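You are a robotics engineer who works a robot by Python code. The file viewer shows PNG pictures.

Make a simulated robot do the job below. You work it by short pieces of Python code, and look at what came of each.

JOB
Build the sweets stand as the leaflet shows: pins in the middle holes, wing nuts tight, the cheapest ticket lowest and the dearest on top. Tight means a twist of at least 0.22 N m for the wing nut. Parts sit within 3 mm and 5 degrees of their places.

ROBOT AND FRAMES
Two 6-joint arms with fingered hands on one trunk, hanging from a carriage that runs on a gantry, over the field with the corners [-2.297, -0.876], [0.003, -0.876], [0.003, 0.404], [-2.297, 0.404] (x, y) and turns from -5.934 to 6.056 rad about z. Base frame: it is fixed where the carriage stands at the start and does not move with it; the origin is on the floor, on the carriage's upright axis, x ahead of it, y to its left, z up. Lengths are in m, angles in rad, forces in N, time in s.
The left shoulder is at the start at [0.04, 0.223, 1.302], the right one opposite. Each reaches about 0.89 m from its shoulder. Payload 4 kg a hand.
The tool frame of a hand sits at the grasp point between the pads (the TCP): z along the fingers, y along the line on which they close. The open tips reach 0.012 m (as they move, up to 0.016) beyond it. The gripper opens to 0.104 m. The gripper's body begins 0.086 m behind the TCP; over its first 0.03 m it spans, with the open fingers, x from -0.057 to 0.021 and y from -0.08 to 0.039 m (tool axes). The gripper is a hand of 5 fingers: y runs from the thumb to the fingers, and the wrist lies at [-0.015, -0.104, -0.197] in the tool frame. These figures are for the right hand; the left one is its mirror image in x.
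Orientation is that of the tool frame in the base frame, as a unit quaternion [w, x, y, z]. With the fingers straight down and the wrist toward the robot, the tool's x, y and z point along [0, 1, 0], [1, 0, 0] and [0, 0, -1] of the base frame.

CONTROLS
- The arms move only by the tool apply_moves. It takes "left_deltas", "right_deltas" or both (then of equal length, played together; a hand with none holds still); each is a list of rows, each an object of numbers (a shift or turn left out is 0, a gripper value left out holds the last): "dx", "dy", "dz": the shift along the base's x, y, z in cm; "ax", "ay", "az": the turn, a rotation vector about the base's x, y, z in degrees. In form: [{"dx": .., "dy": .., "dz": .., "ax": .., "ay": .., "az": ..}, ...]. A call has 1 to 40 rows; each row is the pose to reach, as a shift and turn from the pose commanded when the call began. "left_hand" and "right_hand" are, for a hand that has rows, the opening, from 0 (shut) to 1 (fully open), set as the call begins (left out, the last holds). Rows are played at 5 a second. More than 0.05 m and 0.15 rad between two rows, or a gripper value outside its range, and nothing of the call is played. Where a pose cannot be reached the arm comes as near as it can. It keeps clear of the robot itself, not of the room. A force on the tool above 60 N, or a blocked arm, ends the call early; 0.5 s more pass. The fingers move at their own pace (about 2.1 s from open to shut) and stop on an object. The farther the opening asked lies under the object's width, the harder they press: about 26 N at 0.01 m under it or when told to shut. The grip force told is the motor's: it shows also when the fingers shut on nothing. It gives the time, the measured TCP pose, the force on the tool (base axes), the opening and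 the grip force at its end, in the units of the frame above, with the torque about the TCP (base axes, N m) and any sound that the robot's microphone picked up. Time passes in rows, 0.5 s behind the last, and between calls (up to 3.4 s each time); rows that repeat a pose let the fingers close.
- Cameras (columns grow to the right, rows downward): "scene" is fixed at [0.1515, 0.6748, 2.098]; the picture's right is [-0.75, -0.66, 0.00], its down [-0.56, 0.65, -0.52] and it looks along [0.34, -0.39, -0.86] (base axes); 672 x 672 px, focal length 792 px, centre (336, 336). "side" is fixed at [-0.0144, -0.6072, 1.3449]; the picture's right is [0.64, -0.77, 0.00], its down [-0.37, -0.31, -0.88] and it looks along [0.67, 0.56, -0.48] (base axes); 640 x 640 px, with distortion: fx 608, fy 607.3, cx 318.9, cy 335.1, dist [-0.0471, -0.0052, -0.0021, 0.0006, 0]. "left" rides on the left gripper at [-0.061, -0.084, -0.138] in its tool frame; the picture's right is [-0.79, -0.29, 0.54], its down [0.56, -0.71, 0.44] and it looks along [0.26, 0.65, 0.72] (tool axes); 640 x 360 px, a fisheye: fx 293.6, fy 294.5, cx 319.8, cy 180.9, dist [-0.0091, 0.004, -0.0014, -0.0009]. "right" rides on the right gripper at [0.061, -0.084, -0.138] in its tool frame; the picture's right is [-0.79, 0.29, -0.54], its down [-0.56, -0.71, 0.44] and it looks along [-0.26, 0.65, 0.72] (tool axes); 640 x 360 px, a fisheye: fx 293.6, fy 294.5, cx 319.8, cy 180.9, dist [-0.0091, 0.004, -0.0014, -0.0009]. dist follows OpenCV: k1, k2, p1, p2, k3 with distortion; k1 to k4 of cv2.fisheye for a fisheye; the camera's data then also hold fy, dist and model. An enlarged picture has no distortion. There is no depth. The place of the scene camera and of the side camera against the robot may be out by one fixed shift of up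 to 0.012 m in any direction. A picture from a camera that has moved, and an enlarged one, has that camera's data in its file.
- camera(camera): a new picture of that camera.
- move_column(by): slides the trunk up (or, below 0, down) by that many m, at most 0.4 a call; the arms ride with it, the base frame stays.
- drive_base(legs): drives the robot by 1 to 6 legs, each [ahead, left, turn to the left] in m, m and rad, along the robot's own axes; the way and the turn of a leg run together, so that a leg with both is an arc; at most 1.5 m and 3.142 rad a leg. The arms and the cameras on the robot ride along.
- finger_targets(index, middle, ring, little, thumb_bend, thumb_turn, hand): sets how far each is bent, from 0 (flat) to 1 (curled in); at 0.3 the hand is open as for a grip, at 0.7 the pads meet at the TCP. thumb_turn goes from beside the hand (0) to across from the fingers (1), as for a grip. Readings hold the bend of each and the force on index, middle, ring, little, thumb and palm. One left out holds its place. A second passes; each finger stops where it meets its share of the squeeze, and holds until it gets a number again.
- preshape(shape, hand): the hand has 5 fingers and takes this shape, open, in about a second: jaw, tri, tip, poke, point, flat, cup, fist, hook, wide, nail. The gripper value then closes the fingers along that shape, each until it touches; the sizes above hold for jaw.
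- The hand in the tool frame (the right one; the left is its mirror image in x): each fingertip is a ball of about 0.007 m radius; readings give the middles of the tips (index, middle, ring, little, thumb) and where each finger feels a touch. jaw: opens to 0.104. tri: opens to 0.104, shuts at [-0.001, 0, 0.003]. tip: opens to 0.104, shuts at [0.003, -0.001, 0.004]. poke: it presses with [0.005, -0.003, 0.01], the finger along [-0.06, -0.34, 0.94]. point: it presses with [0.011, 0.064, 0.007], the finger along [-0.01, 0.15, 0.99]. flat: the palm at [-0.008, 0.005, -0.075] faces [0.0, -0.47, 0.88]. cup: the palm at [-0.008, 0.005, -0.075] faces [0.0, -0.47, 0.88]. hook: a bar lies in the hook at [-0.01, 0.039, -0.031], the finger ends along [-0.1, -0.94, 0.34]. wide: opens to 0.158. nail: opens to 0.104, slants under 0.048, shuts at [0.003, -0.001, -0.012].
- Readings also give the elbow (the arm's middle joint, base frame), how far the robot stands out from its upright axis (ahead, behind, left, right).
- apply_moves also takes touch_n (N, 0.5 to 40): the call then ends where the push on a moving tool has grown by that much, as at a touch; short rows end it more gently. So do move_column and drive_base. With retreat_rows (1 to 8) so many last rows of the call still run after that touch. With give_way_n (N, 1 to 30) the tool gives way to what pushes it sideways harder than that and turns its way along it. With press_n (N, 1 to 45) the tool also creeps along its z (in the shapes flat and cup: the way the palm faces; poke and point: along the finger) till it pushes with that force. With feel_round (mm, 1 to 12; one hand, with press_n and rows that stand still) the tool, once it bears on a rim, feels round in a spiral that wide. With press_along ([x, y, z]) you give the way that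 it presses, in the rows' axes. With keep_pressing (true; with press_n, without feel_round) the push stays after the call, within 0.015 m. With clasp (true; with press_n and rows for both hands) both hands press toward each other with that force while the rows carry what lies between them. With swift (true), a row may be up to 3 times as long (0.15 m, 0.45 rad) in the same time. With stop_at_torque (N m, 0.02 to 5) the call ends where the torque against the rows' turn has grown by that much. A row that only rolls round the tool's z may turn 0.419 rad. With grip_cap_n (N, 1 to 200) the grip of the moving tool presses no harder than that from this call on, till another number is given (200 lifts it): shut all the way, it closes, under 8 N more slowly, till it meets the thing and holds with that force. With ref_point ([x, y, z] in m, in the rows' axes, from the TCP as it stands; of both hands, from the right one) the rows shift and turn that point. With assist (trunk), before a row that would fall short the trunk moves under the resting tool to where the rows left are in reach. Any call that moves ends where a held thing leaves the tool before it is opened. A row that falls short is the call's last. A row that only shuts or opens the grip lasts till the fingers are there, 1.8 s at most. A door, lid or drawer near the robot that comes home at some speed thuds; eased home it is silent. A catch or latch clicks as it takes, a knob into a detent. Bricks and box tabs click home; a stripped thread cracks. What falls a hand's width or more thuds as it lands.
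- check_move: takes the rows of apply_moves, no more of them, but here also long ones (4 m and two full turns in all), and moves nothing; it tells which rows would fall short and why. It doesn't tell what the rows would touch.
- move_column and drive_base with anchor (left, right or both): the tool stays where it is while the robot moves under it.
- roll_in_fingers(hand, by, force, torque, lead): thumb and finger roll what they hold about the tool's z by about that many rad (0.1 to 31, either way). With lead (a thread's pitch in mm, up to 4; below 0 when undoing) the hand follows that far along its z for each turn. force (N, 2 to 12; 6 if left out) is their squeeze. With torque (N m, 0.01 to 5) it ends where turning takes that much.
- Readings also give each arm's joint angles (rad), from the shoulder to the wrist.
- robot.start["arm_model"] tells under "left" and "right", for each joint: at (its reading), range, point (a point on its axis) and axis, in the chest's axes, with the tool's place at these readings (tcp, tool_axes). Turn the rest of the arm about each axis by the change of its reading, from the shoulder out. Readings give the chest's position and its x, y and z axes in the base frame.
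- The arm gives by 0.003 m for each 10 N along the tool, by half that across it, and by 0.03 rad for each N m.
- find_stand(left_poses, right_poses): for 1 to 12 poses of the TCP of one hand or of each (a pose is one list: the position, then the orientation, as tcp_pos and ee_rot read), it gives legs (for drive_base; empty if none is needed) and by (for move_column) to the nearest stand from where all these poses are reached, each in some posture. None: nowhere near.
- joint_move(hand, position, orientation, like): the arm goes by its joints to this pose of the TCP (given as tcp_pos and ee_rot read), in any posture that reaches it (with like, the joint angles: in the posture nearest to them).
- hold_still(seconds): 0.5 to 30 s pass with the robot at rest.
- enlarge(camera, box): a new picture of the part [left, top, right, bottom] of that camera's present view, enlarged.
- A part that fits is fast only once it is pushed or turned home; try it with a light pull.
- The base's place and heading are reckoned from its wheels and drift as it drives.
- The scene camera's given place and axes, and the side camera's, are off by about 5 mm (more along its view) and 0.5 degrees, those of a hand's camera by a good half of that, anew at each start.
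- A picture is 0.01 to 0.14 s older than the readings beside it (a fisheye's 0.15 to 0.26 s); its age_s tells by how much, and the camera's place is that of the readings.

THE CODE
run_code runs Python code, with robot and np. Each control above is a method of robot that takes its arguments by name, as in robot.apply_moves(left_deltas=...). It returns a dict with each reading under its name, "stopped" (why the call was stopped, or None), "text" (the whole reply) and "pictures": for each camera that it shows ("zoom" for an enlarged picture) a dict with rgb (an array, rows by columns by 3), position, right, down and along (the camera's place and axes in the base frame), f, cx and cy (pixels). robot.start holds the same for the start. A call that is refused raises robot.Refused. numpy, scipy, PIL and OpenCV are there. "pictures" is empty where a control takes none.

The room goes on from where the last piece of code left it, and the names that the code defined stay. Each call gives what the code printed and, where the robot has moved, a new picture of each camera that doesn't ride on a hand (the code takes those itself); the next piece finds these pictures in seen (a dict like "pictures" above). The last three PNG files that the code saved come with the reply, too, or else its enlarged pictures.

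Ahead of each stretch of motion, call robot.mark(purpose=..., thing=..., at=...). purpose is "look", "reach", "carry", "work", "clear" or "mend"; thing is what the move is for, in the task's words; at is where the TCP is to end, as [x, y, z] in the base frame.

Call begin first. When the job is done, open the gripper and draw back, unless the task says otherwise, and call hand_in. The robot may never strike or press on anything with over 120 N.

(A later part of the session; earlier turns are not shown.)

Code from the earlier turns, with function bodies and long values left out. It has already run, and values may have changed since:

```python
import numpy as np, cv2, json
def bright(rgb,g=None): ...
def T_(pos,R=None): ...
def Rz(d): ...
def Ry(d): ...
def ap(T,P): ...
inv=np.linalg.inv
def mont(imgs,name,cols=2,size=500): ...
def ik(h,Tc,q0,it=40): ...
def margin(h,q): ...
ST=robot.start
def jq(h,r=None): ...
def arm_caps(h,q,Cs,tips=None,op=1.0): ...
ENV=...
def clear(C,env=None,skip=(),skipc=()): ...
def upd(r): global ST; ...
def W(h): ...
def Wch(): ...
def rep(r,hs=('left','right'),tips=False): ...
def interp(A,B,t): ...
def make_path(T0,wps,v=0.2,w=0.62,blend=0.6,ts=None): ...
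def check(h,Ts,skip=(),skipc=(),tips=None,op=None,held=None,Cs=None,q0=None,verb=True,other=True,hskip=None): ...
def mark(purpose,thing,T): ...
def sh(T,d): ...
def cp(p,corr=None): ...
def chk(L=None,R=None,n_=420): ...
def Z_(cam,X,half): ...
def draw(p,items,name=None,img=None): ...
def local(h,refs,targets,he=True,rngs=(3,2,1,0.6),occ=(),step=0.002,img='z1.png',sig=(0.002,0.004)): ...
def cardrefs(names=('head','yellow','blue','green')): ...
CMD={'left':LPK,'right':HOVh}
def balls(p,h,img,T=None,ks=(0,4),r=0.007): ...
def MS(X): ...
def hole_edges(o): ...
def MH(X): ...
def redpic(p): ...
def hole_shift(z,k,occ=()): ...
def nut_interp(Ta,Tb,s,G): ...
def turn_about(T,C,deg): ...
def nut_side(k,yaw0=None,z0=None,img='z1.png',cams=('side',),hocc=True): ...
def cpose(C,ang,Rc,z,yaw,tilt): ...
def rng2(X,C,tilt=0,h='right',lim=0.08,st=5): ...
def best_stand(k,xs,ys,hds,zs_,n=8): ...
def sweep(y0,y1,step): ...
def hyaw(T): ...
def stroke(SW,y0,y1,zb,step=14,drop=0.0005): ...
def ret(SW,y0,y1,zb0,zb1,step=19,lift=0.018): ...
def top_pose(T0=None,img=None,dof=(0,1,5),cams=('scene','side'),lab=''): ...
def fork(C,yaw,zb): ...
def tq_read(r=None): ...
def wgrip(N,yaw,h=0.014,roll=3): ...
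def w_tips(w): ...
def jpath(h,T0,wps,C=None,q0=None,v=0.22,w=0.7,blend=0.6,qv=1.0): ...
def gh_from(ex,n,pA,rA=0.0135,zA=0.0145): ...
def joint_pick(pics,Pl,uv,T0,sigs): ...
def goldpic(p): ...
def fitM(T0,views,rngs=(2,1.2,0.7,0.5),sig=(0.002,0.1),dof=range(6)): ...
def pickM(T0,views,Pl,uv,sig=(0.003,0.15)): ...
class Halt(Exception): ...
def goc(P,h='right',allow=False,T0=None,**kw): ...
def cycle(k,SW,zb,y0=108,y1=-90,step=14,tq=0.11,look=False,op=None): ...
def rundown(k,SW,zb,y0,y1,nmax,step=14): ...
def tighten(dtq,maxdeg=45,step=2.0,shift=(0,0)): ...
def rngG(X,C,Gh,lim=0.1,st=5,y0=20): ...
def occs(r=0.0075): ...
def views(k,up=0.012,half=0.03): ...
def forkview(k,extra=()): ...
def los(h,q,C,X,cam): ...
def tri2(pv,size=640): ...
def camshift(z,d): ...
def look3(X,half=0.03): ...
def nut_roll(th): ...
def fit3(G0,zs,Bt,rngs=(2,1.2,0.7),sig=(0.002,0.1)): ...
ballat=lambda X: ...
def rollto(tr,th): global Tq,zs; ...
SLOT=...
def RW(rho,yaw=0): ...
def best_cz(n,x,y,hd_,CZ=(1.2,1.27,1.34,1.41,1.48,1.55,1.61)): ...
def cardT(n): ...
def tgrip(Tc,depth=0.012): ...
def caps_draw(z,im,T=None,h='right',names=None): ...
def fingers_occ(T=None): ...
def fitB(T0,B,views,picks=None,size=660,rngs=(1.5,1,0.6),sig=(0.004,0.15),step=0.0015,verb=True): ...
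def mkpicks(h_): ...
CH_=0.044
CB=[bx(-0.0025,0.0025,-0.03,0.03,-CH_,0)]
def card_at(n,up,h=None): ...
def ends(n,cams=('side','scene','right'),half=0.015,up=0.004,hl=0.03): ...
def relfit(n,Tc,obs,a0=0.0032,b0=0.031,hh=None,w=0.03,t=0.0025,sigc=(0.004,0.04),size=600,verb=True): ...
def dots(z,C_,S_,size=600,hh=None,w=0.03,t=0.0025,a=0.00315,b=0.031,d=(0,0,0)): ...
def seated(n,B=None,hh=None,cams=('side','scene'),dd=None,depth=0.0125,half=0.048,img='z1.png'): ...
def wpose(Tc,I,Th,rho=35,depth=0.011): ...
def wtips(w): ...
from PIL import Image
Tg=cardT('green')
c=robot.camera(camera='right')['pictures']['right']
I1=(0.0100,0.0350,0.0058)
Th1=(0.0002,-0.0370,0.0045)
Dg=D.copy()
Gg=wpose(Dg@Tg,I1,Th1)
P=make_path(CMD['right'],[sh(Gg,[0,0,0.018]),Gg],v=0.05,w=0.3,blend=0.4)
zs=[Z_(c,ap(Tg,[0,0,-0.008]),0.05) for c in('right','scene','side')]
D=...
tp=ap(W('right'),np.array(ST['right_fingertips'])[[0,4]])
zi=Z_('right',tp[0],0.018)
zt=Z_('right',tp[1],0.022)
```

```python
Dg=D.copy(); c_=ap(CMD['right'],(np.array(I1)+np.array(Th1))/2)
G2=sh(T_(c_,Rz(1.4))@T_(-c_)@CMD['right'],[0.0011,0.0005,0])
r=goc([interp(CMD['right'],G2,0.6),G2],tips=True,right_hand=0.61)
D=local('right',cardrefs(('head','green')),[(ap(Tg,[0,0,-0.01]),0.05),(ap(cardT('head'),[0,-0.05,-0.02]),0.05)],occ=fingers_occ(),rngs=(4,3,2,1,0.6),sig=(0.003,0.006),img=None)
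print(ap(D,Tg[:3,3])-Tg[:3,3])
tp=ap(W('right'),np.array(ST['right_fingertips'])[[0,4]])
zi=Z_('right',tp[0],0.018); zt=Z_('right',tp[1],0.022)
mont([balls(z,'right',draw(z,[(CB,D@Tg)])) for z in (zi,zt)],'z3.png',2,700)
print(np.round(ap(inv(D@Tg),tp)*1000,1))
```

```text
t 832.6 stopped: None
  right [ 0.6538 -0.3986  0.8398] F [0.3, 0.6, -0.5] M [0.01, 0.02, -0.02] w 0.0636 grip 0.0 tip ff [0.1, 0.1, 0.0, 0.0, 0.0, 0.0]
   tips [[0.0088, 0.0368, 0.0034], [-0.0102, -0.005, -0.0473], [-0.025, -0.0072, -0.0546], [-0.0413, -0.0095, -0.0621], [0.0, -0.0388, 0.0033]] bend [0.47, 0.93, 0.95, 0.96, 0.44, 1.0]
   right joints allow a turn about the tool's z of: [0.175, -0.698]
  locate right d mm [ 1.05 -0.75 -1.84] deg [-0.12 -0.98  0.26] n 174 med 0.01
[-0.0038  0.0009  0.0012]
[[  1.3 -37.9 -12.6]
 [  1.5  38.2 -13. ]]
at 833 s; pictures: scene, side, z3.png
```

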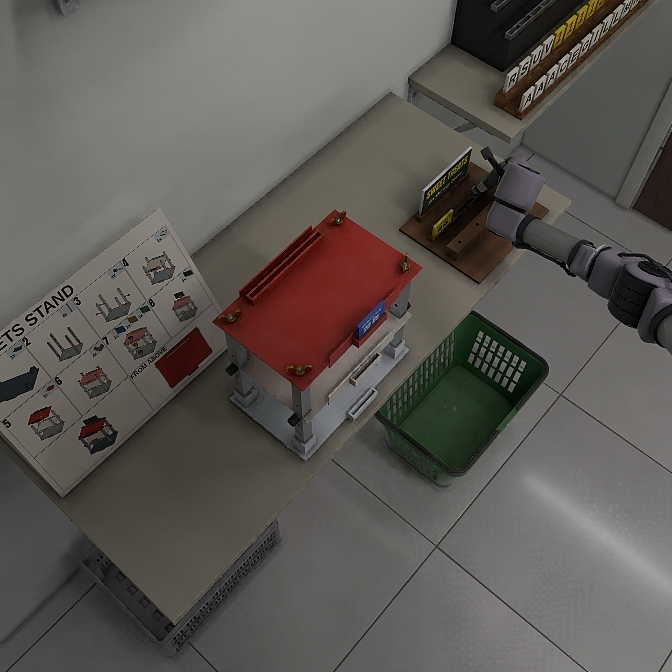

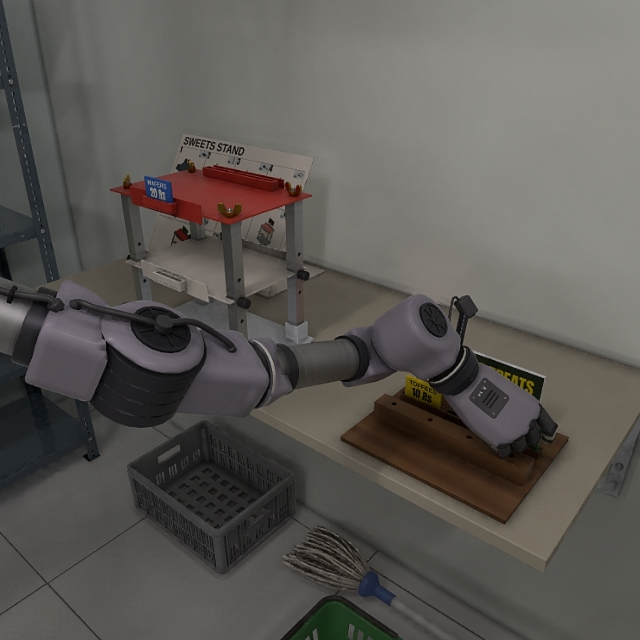

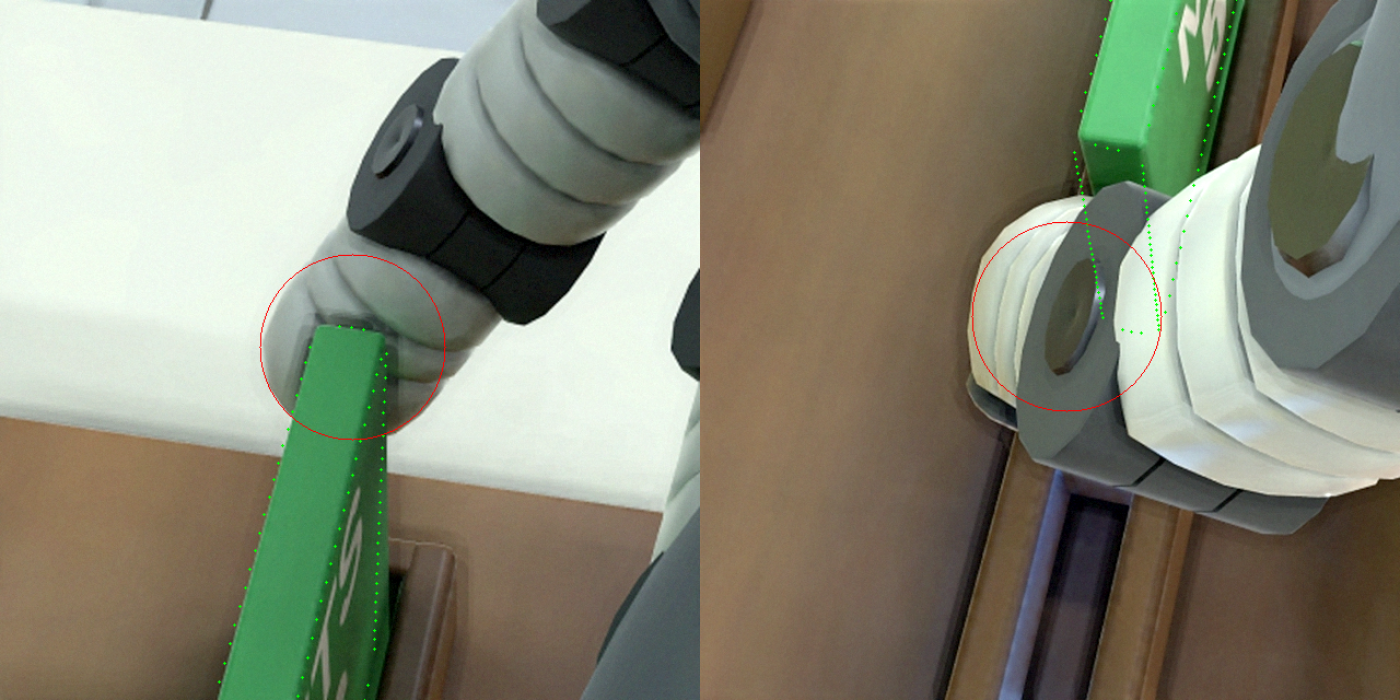

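```python
G3=sh(CMD['right'],[-0.0013,0,0.0003])
r=goc([G3],tips=True)
D=local('right',cardrefs(('head','green')),[(ap(Tg,[0,0,-0.01]),0.05),(ap(cardT('head'),[0,-0.05,-0.02]),0.05)],occ=fingers_occ(),rngs=(4,3,2,1,0.6),sig=(0.003,0.006),img=None)
tp=ap(W('right'),np.array(ST['right_fingertips'])[[0,4]]); e=ap(inv(D@Tg),tp); print(np.round(e*1000,1))
zs=[Z_('right',tp[0],0.018),Z_('right',tp[1],0.022)]; ims=[balls(z,'right',draw(z,[(CB,D@Tg)])) for z in zs]
if np.abs(e[:,0]).max()<0.0016:
    r=goc([G3]*4,tips=True,right_hand=0.45,grip_cap_n=8)
    zs=[Z_('right',tp[0],0.018),Z_('right',tp[1],0.022)]; ims+=[balls(z,'right',draw(z,[(CB,D@Tg)])) for z in zs]
mont(ims,'z3.png',2,560)
```

```text
t 833.3 stopped: None
  right [ 0.653  -0.3975  0.8396] F [-0.4, -0.3, 0.6] M [0.01, 0.03, -0.01] w 0.065 grip 0.1 tip ff [0.1, 0.0, 0.1, 0.0, 0.0, 0.0]
   tips [[0.0088, 0.0368, 0.0034], [-0.0102, -0.005, -0.0473], [-0.025, -0.0072, -0.0546], [-0.0413, -0.0095, -0.0621], [0.0, -0.0388, 0.0033]] bend [0.46, 0.93, 0.95, 0.96, 0.44, 1.0]
   right joints allow a turn about the tool's z of: [0.349, -0.698]
  locate right d mm [-0.51  0.7  -0.  ] deg [ 0.01 -0.72  0.28] n 177 med 0.01
[[ -1.7 -35.  -11.2]
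 [ -1.4  41.1 -11.4]]
at 833 s; pictures: scene, side, z3.png
```

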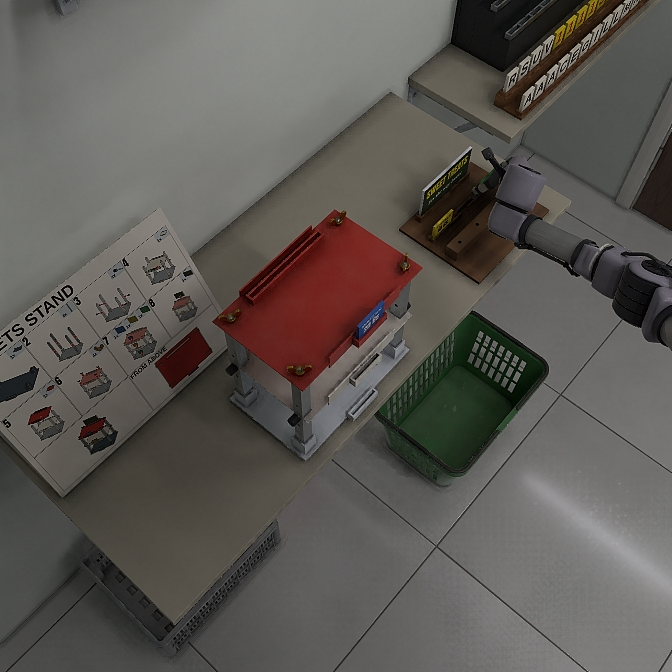

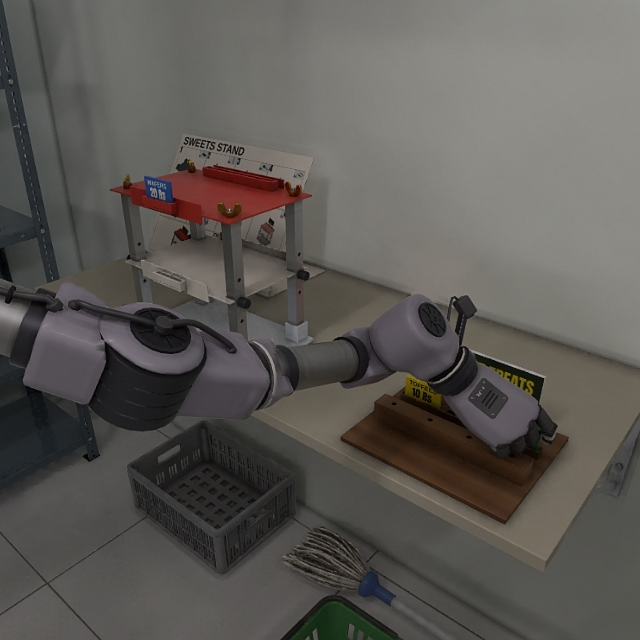

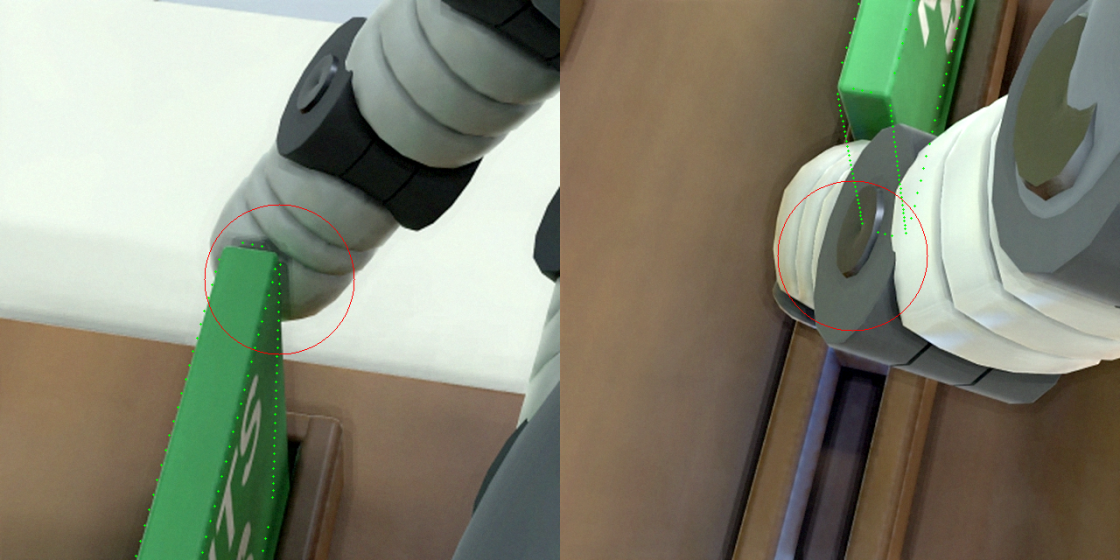

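```python
D=local('right',cardrefs(('head','green')),[(ap(Tg,[0,0,-0.01]),0.05),(ap(cardT('head'),[0,-0.05,-0.02]),0.05)],occ=fingers_occ(),rngs=(4,3,2,1,0.6),sig=(0.003,0.006),img=None)
tp=ap(W('right'),np.array(ST['right_fingertips'])[[0,4]]); e=ap(inv(D@Tg),tp); print(np.round(e*1000,1))
zs=[Z_('right',tp[0],0.018),Z_('right',tp[1],0.022)]; ims=[balls(z,'right',draw(z,[(CB,D@Tg)])) for z in zs]
print([z.get('age_s') for z in zs])
mont(ims,'z3.png',2,560)
```

```text
locate right d mm [-0.52  0.77 -0.03] deg [-0.   -0.73  0.26] n 176 med 0.01
[[ -1.7 -35.  -11.2]
 [ -1.4  41.1 -11.4]]
[0.164, 0.164]
at 833 s; pictures: z3.png
```

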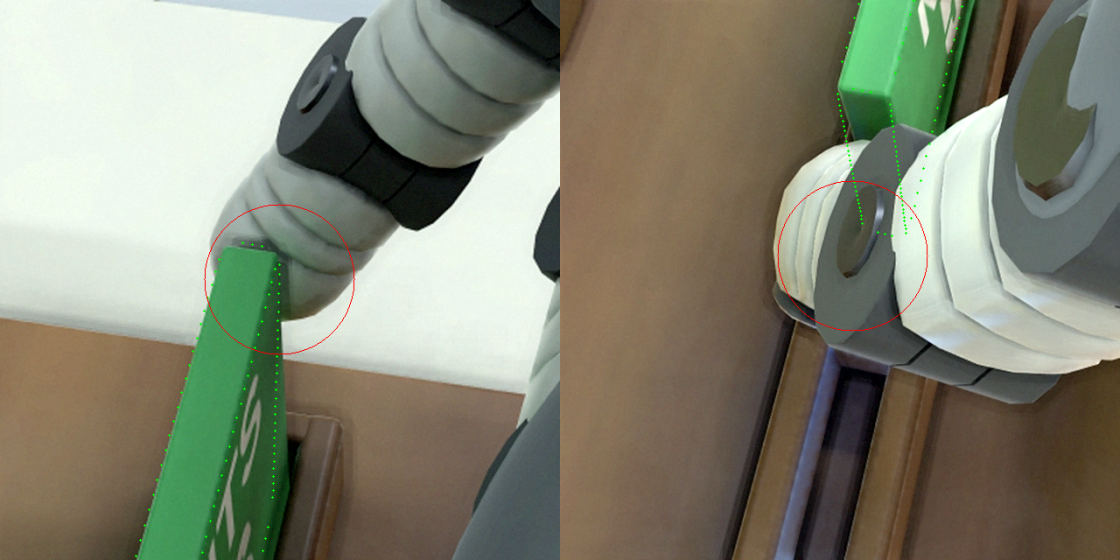

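```python
r=goc([CMD['right']]*3,tips=True,right_hand=0.45,grip_cap_n=8)
tp=ap(W('right'),np.array(ST['right_fingertips'])[[0,4]])
zs=[Z_('right',tp[0],0.018),Z_('right',tp[1],0.022),Z_('right',ap(Tg,[0,0,-0.01]),0.05)]; ims=[balls(z,'right',draw(z,[(CB,D@Tg)])) for z in zs]
mont(ims,'z3.png',3,560); print(r['text'])
```

```text
t 835.0 stopped: None
  right [ 0.653  -0.3977  0.8398] F [-0.4, -0.2, -0.1] M [0.03, 0.02, -0.01] w 0.0553 grip 8.2 tip ff [7.6, 0.0, 0.0, 0.0, 7.6, 0.0]
   tips [[0.0081, 0.0326, 0.004], [-0.0104, -0.0036, -0.0571], [-0.0266, -0.0057, -0.0635], [-0.0414, -0.0088, -0.0686], [-0.0012, -0.0371, 0.0027]] bend [0.51, 0.99, 1.0, 1.0, 0.47, 1.0]
   right_touch: [[0.0082, 0.0277, 0.0043], -, -, -, [0.0001, -0.0318, 0.0032]] | right joints allow a turn about the tool's z of: [0.349, -0.698]
t: 835.0
left_tcp_pos: [-0.0043, 0.6486, 0.7965]
left_ee_rot: [0.081, 0.443, 0.88, 0.152]
left_force: [0.9, -0.3, 0.1]
left_mean force: [-0.06, -0.27, -0.12]
left_wrist_torque: [0.02, -0.03, 0.01]
left_width: 0.0306
left_grip_force: 0.1
left_shape: tri
left_bend: [0.6, 0.59, 0.95, 0.96, 0.58, 1.0]
left_finger forces: [0.0, 0.0, 0.1, 0.0, 0.0, 0.0]
left_fingertips: [[-0.0074, 0.0202, 0.0036], [0.0099, 0.0212, 0.0041], [0.0267, -0.0074, -0.0564], [0.042, -0.0098, -0.0618], [0.0001, -0.0221, 0.0033]]
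left_joint angles: [-0.471, 0.185, 0.0, 2.265, 0.031, -0.799, 0.168]
left_elbow: [-0.3802, 0.3545, 0.8994]
right_tcp_pos: [0.6521, -0.3999, 0.8412]
right_ee_rot: [-0.014, 0.952, -0.057, 0.3]
right_force: [-0.4, -0.2, -0.1]
right_mean force: [-0.18, 0.1, 0.36]
right_wrist_torque: [0.03, 0.02, -0.01]
right_width: 0.0553
right_grip_force: 8.2
right_shape: tip
right_bend: [0.51, 0.99, 1.0, 1.0, 0.47, 1.0]
right_finger forces: [7.6, 0.0, 0.0, 0.0, 7.6, 0.0]
right_fingertips: [[0.0081, 0.0326, 0.004], [-0.0104, -0.0036, -0.0571], [-0.0266, -0.0057, -0.0635], [-0.0414, -0.0088, -0.0686], [-0.0012, -0.0371, 0.0027]]
right_touch: [[0.0082, 0.0277, 0.0043], -, -, -, [0.0001, -0.0318, 0.0032]]
right_joint angles: [0.11, 1.066, 0.0, 0.752, 0.323, -0.895, 2.199]
right_elbow: [0.2367, -0.1934, 1.0544]
right joints allow a turn about the tool's z of: [0.349, -0.698]
trunk travel left (down, up): [-0.388, 0.412]
robot x, y, heading: [-0.1431, 0.1758, 0.637]
stands out: [0.437, 0.149, 0.363, 0.978]
chest position: [-0.1431, 0.1747, 1.2185]
chest axes: [[0.806, 0.5919, 0.0], [-0.5919, 0.806, 0.0], [0.0, 0.0, 1.0]]
at 835 s; pictures: scene, side, z3.png
```

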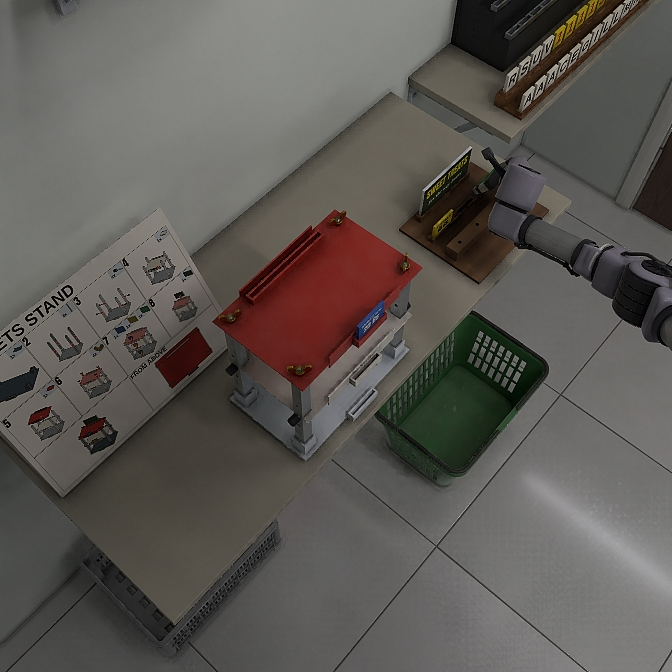

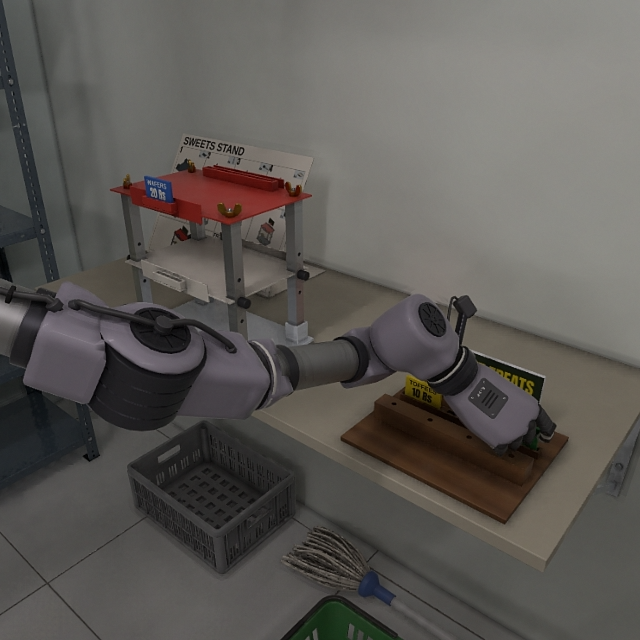

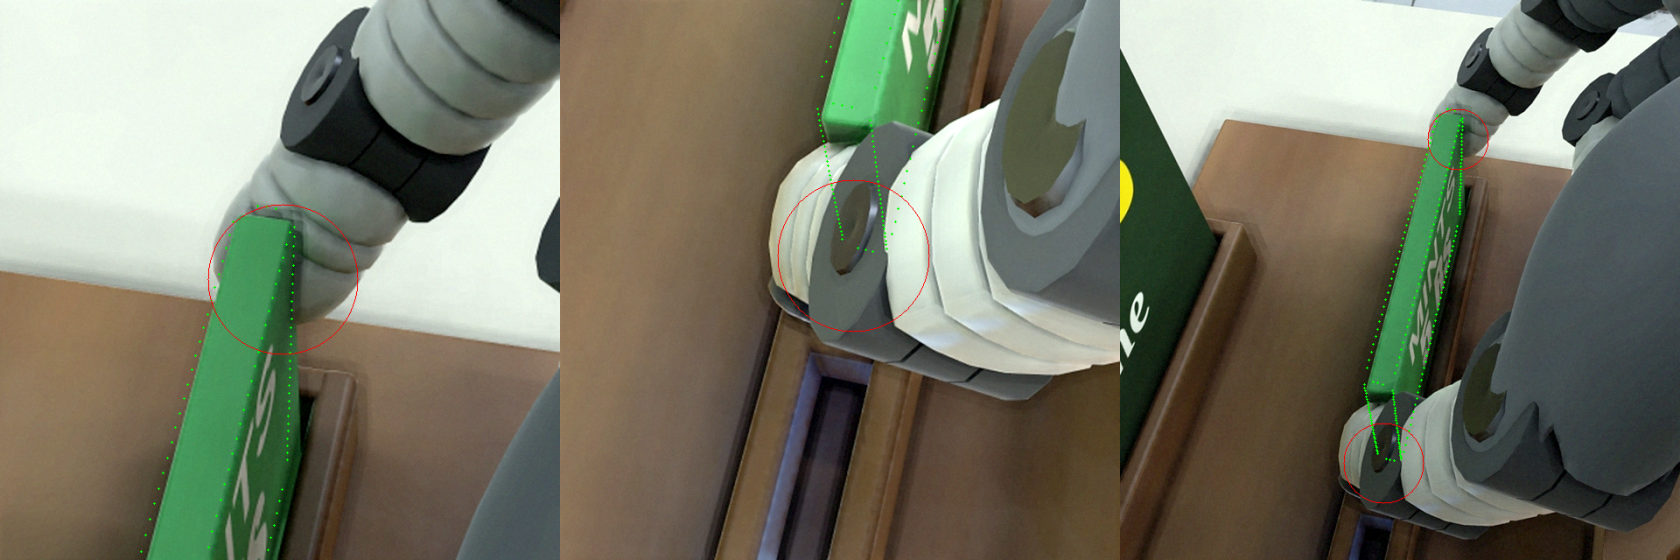

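```python
def G_from_touch(Tc_w,depth=0.011):
    t=[np.array(x) for x in ST['right_touch'] if isinstance(x,(list,tuple))]; a,b=t[0],t[-1]
    y=(b-a)/np.linalg.norm(b-a); z0=(inv(W('right'))@Tc_w)[:3,2]; x=np.cross(y,z0); x/=np.linalg.norm(x); z=np.cross(x,y)
    return T_((a+b)/2+depth*z,np.c_[x,y,z])
print(ST['right_touch'])
G=G_from_touch(D@Tg); print(G, inv(W('right'))@D@Tg)
ENV_green=ENV.pop('green',None) or ENV_green
tips=ST['right_fingertips']
T0=CMD['right']; up=(D@Tg)[:3,2]
L1=sh(T0,up*0.02); L2=sh(L1,[-0.004,0,0.025])
Hv=card_at('green',0.010)@inv(G); print(Hv)
for v1,v2 in (([0.56,-0.22,0.90],[0.49,0.04,0.885]),([0.55,-0.2,0.91],[0.48,0.02,0.89])):
    R1=interp(L2,Hv,0.4)[:3,:3]; R2=Hv[:3,:3]
    P=make_path(T0,[L1,L2,T_(v1,R1),T_(v2,R2),sh(Hv,[-0.022,-0.02,0.006]),Hv],ts=[0.8,0.4,1.1,1.3,0.8,0.8],blend=0.4)
    check('right',P,held=(CB,G),hskip=('rack',)); check('right',P[5:],held=(CB,G)); chk(R=P)
```

```text
[[0.0082, 0.0277, 0.0043], None, None, None, [0.0001, -0.0318, 0.0032]]
[[ 0.8374 -0.1349  0.5297  0.01  ]
 [-0.1238 -0.9907 -0.0565 -0.0027]
 [ 0.5324 -0.0183 -0.8463 -0.0056]
 [ 0.      0.      0.      1.    ]] [[ 0.8402 -0.1167  0.5296  0.0119]
 [-0.1019 -0.9931 -0.0573  0.0011]
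 [ 0.5327 -0.0058 -0.8463 -0.0052]
 [ 0.      0.      0.      1.    ]]
[[ 0.839  -0.1114  0.5326  0.5214]
 [-0.1244 -0.9922 -0.0116  0.1583]
 [ 0.5297 -0.0565 -0.8463  0.863 ]
 [ 0.      0.      0.      1.    ]]
  IK fails at row 7 of 28 [ 0.6309 -0.3671  0.8882] [-0.7111  1.5339  1.2432  0.7701 -0.8776  2.7923]
  IK fails at row 2 of 23 [ 0.6309 -0.3671  0.8882] [-0.7111  1.5339  1.2432  0.7701 -0.8776  2.7923]
  check_move: right hand would fall short: row 8, 9, 10, 11, 12, 13, 14, 15, 16, 17, 18, 19, 20, 21, 22, 23, 24, 25, 26, 27, 28 (row 8: the arm can't take that pose from this posture; short by 0.017 m and 0.0 rad; another posture of the arm reaches the last pose; with assist the robot looks for a place from which the rows are in reach)
  IK fails at row 7 of 28 [ 0.6291 -0.3635  0.89  ] [-0.5184  1.4048  1.2566  0.6599 -0.9921  2.6809]
  IK fails at row 2 of 23 [ 0.6291 -0.3635  0.89  ] [-0.5184  1.4048  1.2566  0.6599 -0.9921  2.6809]
  check_move: right hand would fall short: row 8, 9, 10, 11, 12, 13, 14, 15, 16, 17, 18, 19, 20, 21, 22, 23, 24, 25, 26, 27, 28 (row 8: the arm can't take that pose from this posture; short by 0.022 m and 0.0 rad; another posture of the arm reaches the last pose; with assist the robot looks for a place from which the rows are in reach)
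at 835 s; pictures: scene, side
```

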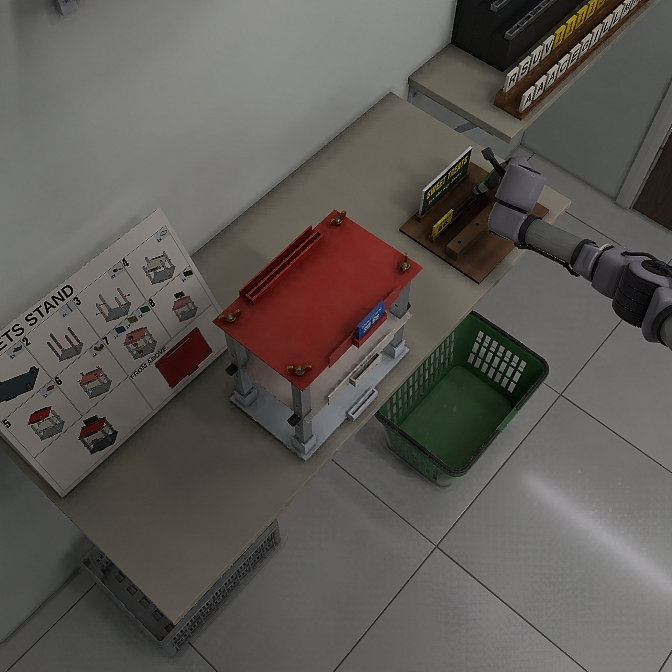

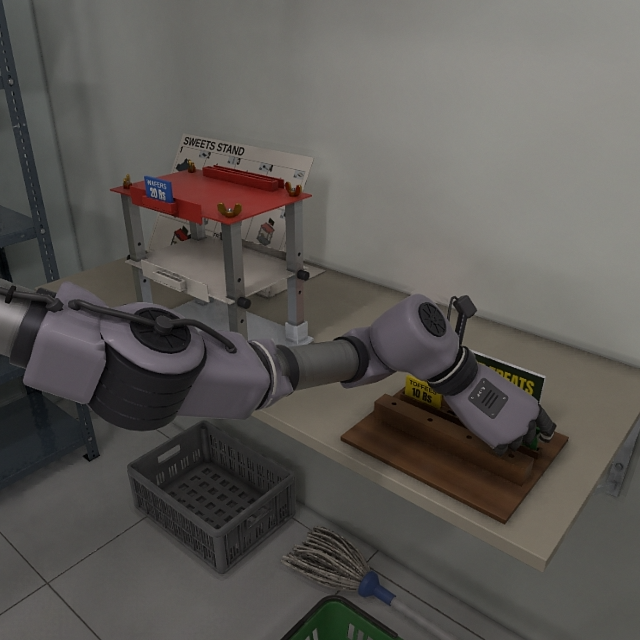

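```python
for lift in (0.06,0.08):
    C=sh(Wch(),[0,0,lift]); T1=sh(T0,[0,0,lift]); print('lift',lift)
    qH,ok=ik('right',inv(C)@Hv,jq('right'),100); print(ok,qH,margin('right',qH))
    if not ok:
        for s in ([0.5,0.3,1.2,0,-1.2,1.9],[0.3,0.3,1.5,0,-1.5,2.0]):
            qH,ok=ik('right',inv(C)@Hv,np.array(s),100); print(ok,qH)
    for v in ([0.49,0.03,0.895],[0.485,0.0,0.90]):
        try:
            P=jpath('right',T1,[T_(v,Hv[:3,:3]),sh(Hv,[-0.02,-0.03,0.006]),Hv],C=C,v=0.2,w=0.6)
            check('right',P,held=(CB,G),Cs=C); print(np.round([p[:3,3] for p in P],3).tolist()); print([round(float(np.degrees(np.arccos((p@G)[2,2])))) for p in P])
        except AssertionError as e: print('fail',e)
```

```text
lift 0.06
True [ 0.3807 -0.0217  1.333  -0.8127 -1.7442  2.3913] 0.2629280826158713
  right 20 rows; margin 0.17 maxdq 0.11 clear (-0.0223, 'P--', 'cam', 10) self (0.336, 'upper', 'upper', 0) held (-0.015, 'table', 7) q [ 0.38 -0.02  1.33 -0.81 -1.74  2.39]
[[0.651, -0.393, 0.896], [0.651, -0.377, 0.886], [0.649, -0.352, 0.871], [0.646, -0.318, 0.854], [0.641, -0.282, 0.84], [0.634, -0.246, 0.829], [0.627, -0.209, 0.821], [0.617, -0.172, 0.818], [0.605, -0.136, 0.818], [0.592, -0.1, 0.823], [0.576, -0.066, 0.832], [0.557, -0.035, 0.844], [0.536, -0.008, 0.86], [0.516, 0.016, 0.874], [0.503, 0.041, 0.88], [0.498, 0.071, 0.878], [0.505, 0.106, 0.871], [0.512, 0.134, 0.866], [0.517, 0.152, 0.864], [0.521, 0.158, 0.863]]
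[2, 1, 1, 3, 4, 6, 7, 7, 7, 7, 6, 5, 4, 2, 1, 0, 0, 0, 0, 0]
  right 20 rows; margin 0.14 maxdq 0.11 clear (-0.0118, 'P--', 'cam', 10) self (0.336, 'upper', 'upper', 0) held (-0.0069, 'table', 7) q [ 0.38 -0.02  1.33 -0.81 -1.74  2.39]
[[0.652, -0.393, 0.896], [0.651, -0.377, 0.887], [0.649, -0.35, 0.873], [0.646, -0.315, 0.857], [0.64, -0.279, 0.845], [0.633, -0.243, 0.835], [0.623, -0.206, 0.83], [0.611, -0.169, 0.828], [0.597, -0.133, 0.831], [0.58, -0.099, 0.837], [0.561, -0.068, 0.849], [0.539, -0.041, 0.863], [0.516, -0.017, 0.878], [0.501, 0.006, 0.884], [0.495, 0.033, 0.882], [0.497, 0.068, 0.875], [0.505, 0.105, 0.868], [0.512, 0.134, 0.865], [0.517, 0.152, 0.864], [0.521, 0.158, 0.863]]
[2, 1, 1, 3, 4, 6, 6, 7, 7, 6, 5, 4, 2, 1, 0, 0, 0, 0, 0, 0]
lift 0.08
True [ 0.371  -0.0216  1.283  -0.806  -1.7028  2.4348] 0.30433229809549944
  right 20 rows; margin 0.22 maxdq 0.11 clear (-0.0173, 'P--', 'cam', 10) self (0.336, 'upper', 'upper', 0) held (-0.0075, 'table', 8) q [ 0.37 -0.02  1.28 -0.81 -1.7   2.43]
[[0.651, -0.393, 0.916], [0.65, -0.378, 0.905], [0.648, -0.353, 0.89], [0.644, -0.32, 0.872], [0.639, -0.285, 0.856], [0.632, -0.25, 0.844], [0.624, -0.213, 0.834], [0.614, -0.177, 0.829], [0.602, -0.14, 0.827], [0.589, -0.105, 0.83], [0.573, -0.071, 0.837], [0.555, -0.039, 0.848], [0.534, -0.01, 0.862], [0.514, 0.015, 0.875], [0.502, 0.041, 0.88], [0.498, 0.071, 0.878], [0.505, 0.106, 0.871], [0.512, 0.134, 0.866], [0.517, 0.152, 0.864], [0.521, 0.158, 0.863]]
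[2, 1, 1, 2, 4, 5, 6, 7, 7, 7, 6, 5, 4, 2, 1, 0, 0, 0, 0, 0]
  right 20 rows; margin 0.19 maxdq 0.11 clear (-0.01, 'P--', 'cam', 10) self (0.336, 'upper', 'upper', 0) held (-0.0011, 'rack', 7) q [ 0.37 -0.02  1.28 -0.81 -1.7   2.43]
[[0.651, -0.393, 0.916], [0.651, -0.377, 0.906], [0.649, -0.351, 0.891], [0.644, -0.317, 0.875], [0.638, -0.282, 0.86], [0.63, -0.246, 0.849], [0.621, -0.21, 0.842], [0.609, -0.173, 0.838], [0.595, -0.138, 0.838], [0.578, -0.103, 0.843], [0.559, -0.071, 0.852], [0.537, -0.043, 0.865], [0.515, -0.018, 0.878], [0.501, 0.006, 0.884], [0.495, 0.034, 0.882], [0.497, 0.069, 0.875], [0.505, 0.105, 0.869], [0.512, 0.134, 0.865], [0.517, 0.152, 0.864], [0.521, 0.158, 0.863]]
[2, 1, 1, 3, 4, 5, 6, 7, 7, 6, 5, 4, 2, 1, 0, 0, 0, 0, 0, 0]
at 835 s; pictures: none, as the robot has not moved
```

```python
lift=0.08; C=sh(Wch(),[0,0,lift]); T1=sh(T0,[0,0,lift])
for lean in (0,-2):
    for up_ in (0.010,0.003,-0.0126):
        H=SLOT['green']@T_([0,0,up_],Ry(lean))@T_([0,0,CH_])@inv(G); q,ok=ik('right',inv(C)@H,qH,100)
        caps=arm_caps('right',q,C,tips,1); print(lean,up_,[ (n,clear([c_ for c_ in caps if c_[3]==n])) for n in sorted({c_[3] for c_ in caps}) if clear([c_ for c_ in caps if c_[3]==n])[0]<0.035])
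P0=jpath('right',T1,[T_([0.485,0.0,0.90],Hv[:3,:3])],C=C,v=0.2,w=0.6)
mid=P0[6]; print(mid)
for dx,zz in((-0.06,0.905),(-0.04,0.90),(-0.08,0.91)):
    V1=T_([mid[0,3]+dx,mid[1,3],zz],mid[:3,:3])
    try:
        P=jpath('right',T1,[V1,T_([0.485,0.0,0.895],Hv[:3,:3]),sh(Hv,[-0.02,-0.03,0.006]),Hv],C=C,v=0.2,w=0.6)
        check('right',P,held=(CB,G),Cs=C); check('right',P[:-5],held=(CB,G),Cs=C); print(np.round([p[:3,3] for p in P],3).tolist())
    except AssertionError as e: print('fail',e)
```

```text
0 0.01 [('cam', (0.0237, 'red', 'cam')), ('f0', (0.021, 'white', 'f0')), ('palm', (0.0235, 'white', 'palm')), ('th', (0.0199, 'white', 'th'))]
0 0.003 [('cam', (0.0289, 'red', 'cam')), ('f0', (0.0243, 'white', 'f0')), ('palm', (0.0241, 'white', 'palm')), ('t0', (0.0289, 'base', 't0')), ('t4', (0.0285, 'base', 't4')), ('th', (0.0235, 'white', 'th'))]
0 -0.0126 [('cam', (0.0295, 'white', 'cam')), ('f0', (0.0239, 'base', 'f0')), ('palm', (0.029, 'white', 'palm')), ('t0', (0.0133, 'base', 't0')), ('t4', (0.013, 'base', 't4')), ('th', (0.0232, 'base', 'th'))]
-2 0.01 [('cam', (0.0294, 'red', 'cam')), ('f0', (0.0246, 'white', 'f0')), ('palm', (0.0273, 'white', 'palm')), ('th', (0.0228, 'white', 'th'))]
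-2 0.003 [('cam', (0.0342, 'red', 'cam')), ('f0', (0.0278, 'white', 'f0')), ('palm', (0.028, 'white', 'palm')), ('t0', (0.0289, 'base', 't0')), ('t4', (0.0285, 'base', 't4')), ('th', (0.0268, 'white', 'th'))]
-2 -0.0126 [('cam', (0.0336, 'white', 'cam')), ('f0', (0.0237, 'base', 'f0')), ('palm', (0.0331, 'white', 'palm')), ('t0', (0.0133, 'base', 't0')), ('t4', (0.0129, 'base', 't4')), ('th', (0.023, 'base', 'th'))]
[[ 0.8978  0.0162  0.4401  0.6178]
 [ 0.0096 -0.9998  0.0172 -0.2004]
 [ 0.4403 -0.0112 -0.8978  0.8404]
 [ 0.      0.      0.      1.    ]]
  right 19 rows; margin 0.19 maxdq 0.17 clear (0.0199, 'white', 'th', 18) self (0.336, 'upper', 'upper', 0) held (0.01, 'base', 18) q [ 0.37 -0.02  1.28 -0.81 -1.7   2.43]
  right 14 rows; margin 0.19 maxdq 0.17 clear (0.0326, 'red', 'cam', 13) self (0.336, 'upper', 'upper', 0) held (0.0369, 'rack', 6) q [ 0.1   0.23  1.68 -0.56 -1.81  2.38]
[[0.652, -0.393, 0.922], [0.653, -0.375, 0.924], [0.649, -0.346, 0.925], [0.638, -0.309, 0.923], [0.62, -0.274, 0.919], [0.598, -0.242, 0.913], [0.574, -0.213, 0.903], [0.552, -0.184, 0.892], [0.536, -0.153, 0.883], [0.524, -0.116, 0.878], [0.512, -0.078, 0.878], [0.501, -0.042, 0.882], [0.495, -0.007, 0.883], [0.494, 0.028, 0.88], [0.497, 0.066, 0.874], [0.504, 0.104, 0.868], [0.511, 0.133, 0.865], [0.517, 0.152, 0.864], [0.521, 0.158, 0.863]]
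  right 19 rows; margin 0.20 maxdq 0.15 clear (0.0199, 'white', 'th', 18) self (0.336, 'upper', 'upper', 0) held (0.01, 'base', 18) q [ 0.37 -0.02  1.28 -0.81 -1.7   2.43]
  right 14 rows; margin 0.20 maxdq 0.15 clear (0.0291, 'red', 'cam', 9) self (0.336, 'upper', 'upper', 0) held (0.0254, 'rack', 6) q [ 0.1   0.23  1.67 -0.57 -1.81  2.38]
[[0.652, -0.392, 0.92], [0.652, -0.374, 0.918], [0.65, -0.344, 0.914], [0.641, -0.307, 0.91], [0.626, -0.271, 0.905], [0.607, -0.238, 0.901], [0.586, -0.206, 0.894], [0.567, -0.174, 0.885], [0.55, -0.141, 0.878], [0.535, -0.106, 0.874], [0.52, -0.07, 0.876], [0.506, -0.036, 0.881], [0.497, -0.004, 0.882], [0.494, 0.03, 0.88], [0.497, 0.067, 0.873], [0.504, 0.105, 0.868], [0.512, 0.134, 0.865], [0.517, 0.152, 0.864], [0.521, 0.158, 0.863]]
fail [ 0.5378 -0.2004  0.91  ]
at 835 s; pictures: none, as the robot has not moved
```

```python
mark('carry','green ticket (5 Rs) to the base holder',Hv)
r=upd(robot.move_column(by=0.08)); rep(r,['right'],True); CMD['right']=W('right'); print(Wch()[:3,3])
G=G_from_touch(W('right')@G); Tc=W('right')@G
zs=[Z_(c,ap(Tc,[0,0,-0.02]),0.05) for c in('right','scene','side')]
mont([draw(z,[(CB,Tc)]) for z in zs],'z3.png',3,600); print(G)
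```

```text
t 836.5 stopped: None
  right [ 0.6517 -0.3987  0.9193] F [0.2, 0.8, 0.7] M [0.01, 0.01, 0.01] w 0.055 grip 8.0 tip ff [7.2, 0.1, 0.0, 0.0, 7.2, 0.0]
   tips [[0.0082, 0.0335, 0.0032], [-0.0104, -0.0025, -0.0591], [-0.0271, -0.0044, -0.0661], [-0.0429, -0.0071, -0.0705], [-0.0012, -0.0371, 0.0027]] bend [0.5, 1.0, 1.0, 1.0, 0.48, 1.0]
   right_touch: [[0.0072, 0.028, 0.0037], -, -, -, [0.0002, -0.0309, 0.0022]]
[-0.1409  0.1796  1.2936]
[[ 0.8388 -0.118   0.5315  0.0095]
 [-0.1132 -0.9927 -0.0416 -0.0019]
 [ 0.5326 -0.0253 -0.846  -0.0064]
 [ 0.      0.      0.      1.    ]]
at 837 s; pictures: scene, side, z3.png
```

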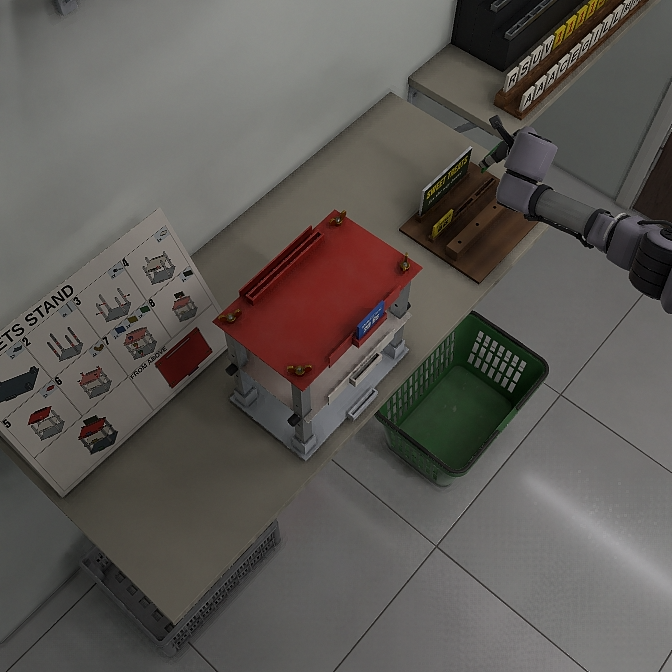

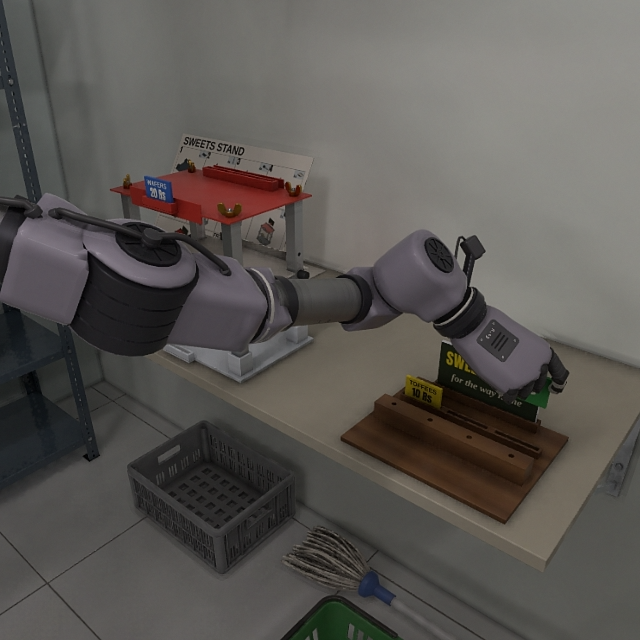

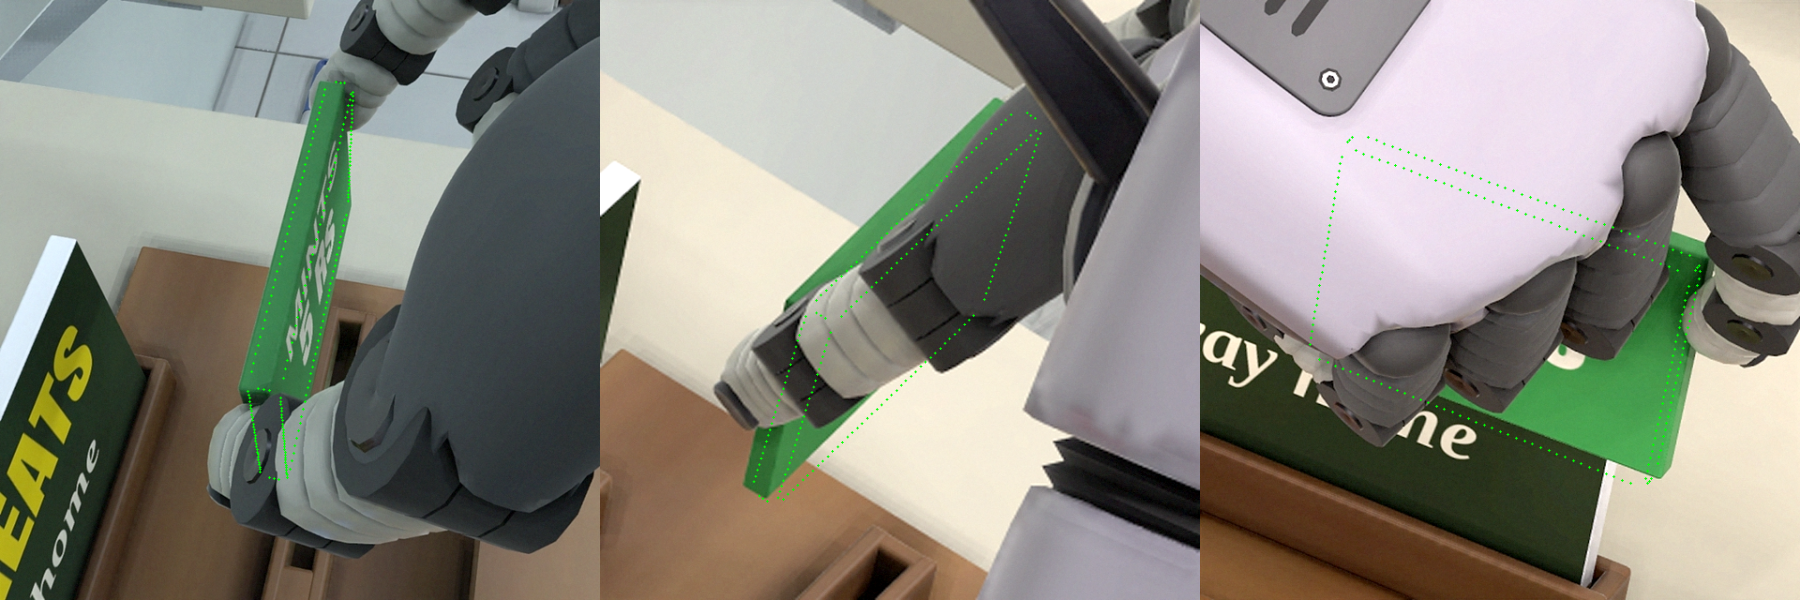

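```python
occ=fingers_occ()
Tf,ims,Ts=fitB(Tc,CB,[(zs[0],0.0003,occ)],rngs=(3,2,1,0.6),sig=(0.002,0.03))
mont(ims,'z2.png',1,600); G2=inv(W('right'))@Tf; print(G2)
G=G2; C=Wch(); T1=CMD['right']
Hv=SLOT['green']@T_([-0.002,0,0.011],Ry(-1))@T_([0,0,CH_])@inv(G)
V1=T_([mid[0,3]-0.06,mid[1,3],0.905],mid[:3,:3])
P=jpath('right',T1,[V1,T_([0.485,0.0,0.895],Hv[:3,:3]),sh(Hv,[-0.02,-0.03,0.006]),Hv],v=0.18,w=0.6)
check('right',P,held=(CB,G)); check('right',P[:-5],held=(CB,G)); chk(R=P)
```

```text
fitB d [-0.4 -0.   8.4] [-0.  -0.   0.1] shifts [-0. -0.  0.] n [22]
[[ 0.8388 -0.1201  0.531   0.014 ]
 [-0.1154 -0.9924 -0.0422 -0.0024]
 [ 0.5321 -0.0258 -0.8463 -0.0134]
 [ 0.      0.      0.      1.    ]]
  right 21 rows; margin 0.20 maxdq 0.16 clear (0.0268, 'white', 'th', 20) self (0.336, 'upper', 'upper', 0) held (0.0109, 'base', 20) q [ 0.36 -0.03  1.27 -0.83 -1.68  2.45]
  right 16 rows; margin 0.20 maxdq 0.16 clear (0.0373, 'red', 'cam', 15) self (0.336, 'upper', 'upper', 0) held (0.0428, 'base', 15) q [ 0.12  0.18  1.64 -0.63 -1.79  2.38]
  check_move: every row is in reach
at 837 s; pictures: scene, side, z2.png
```

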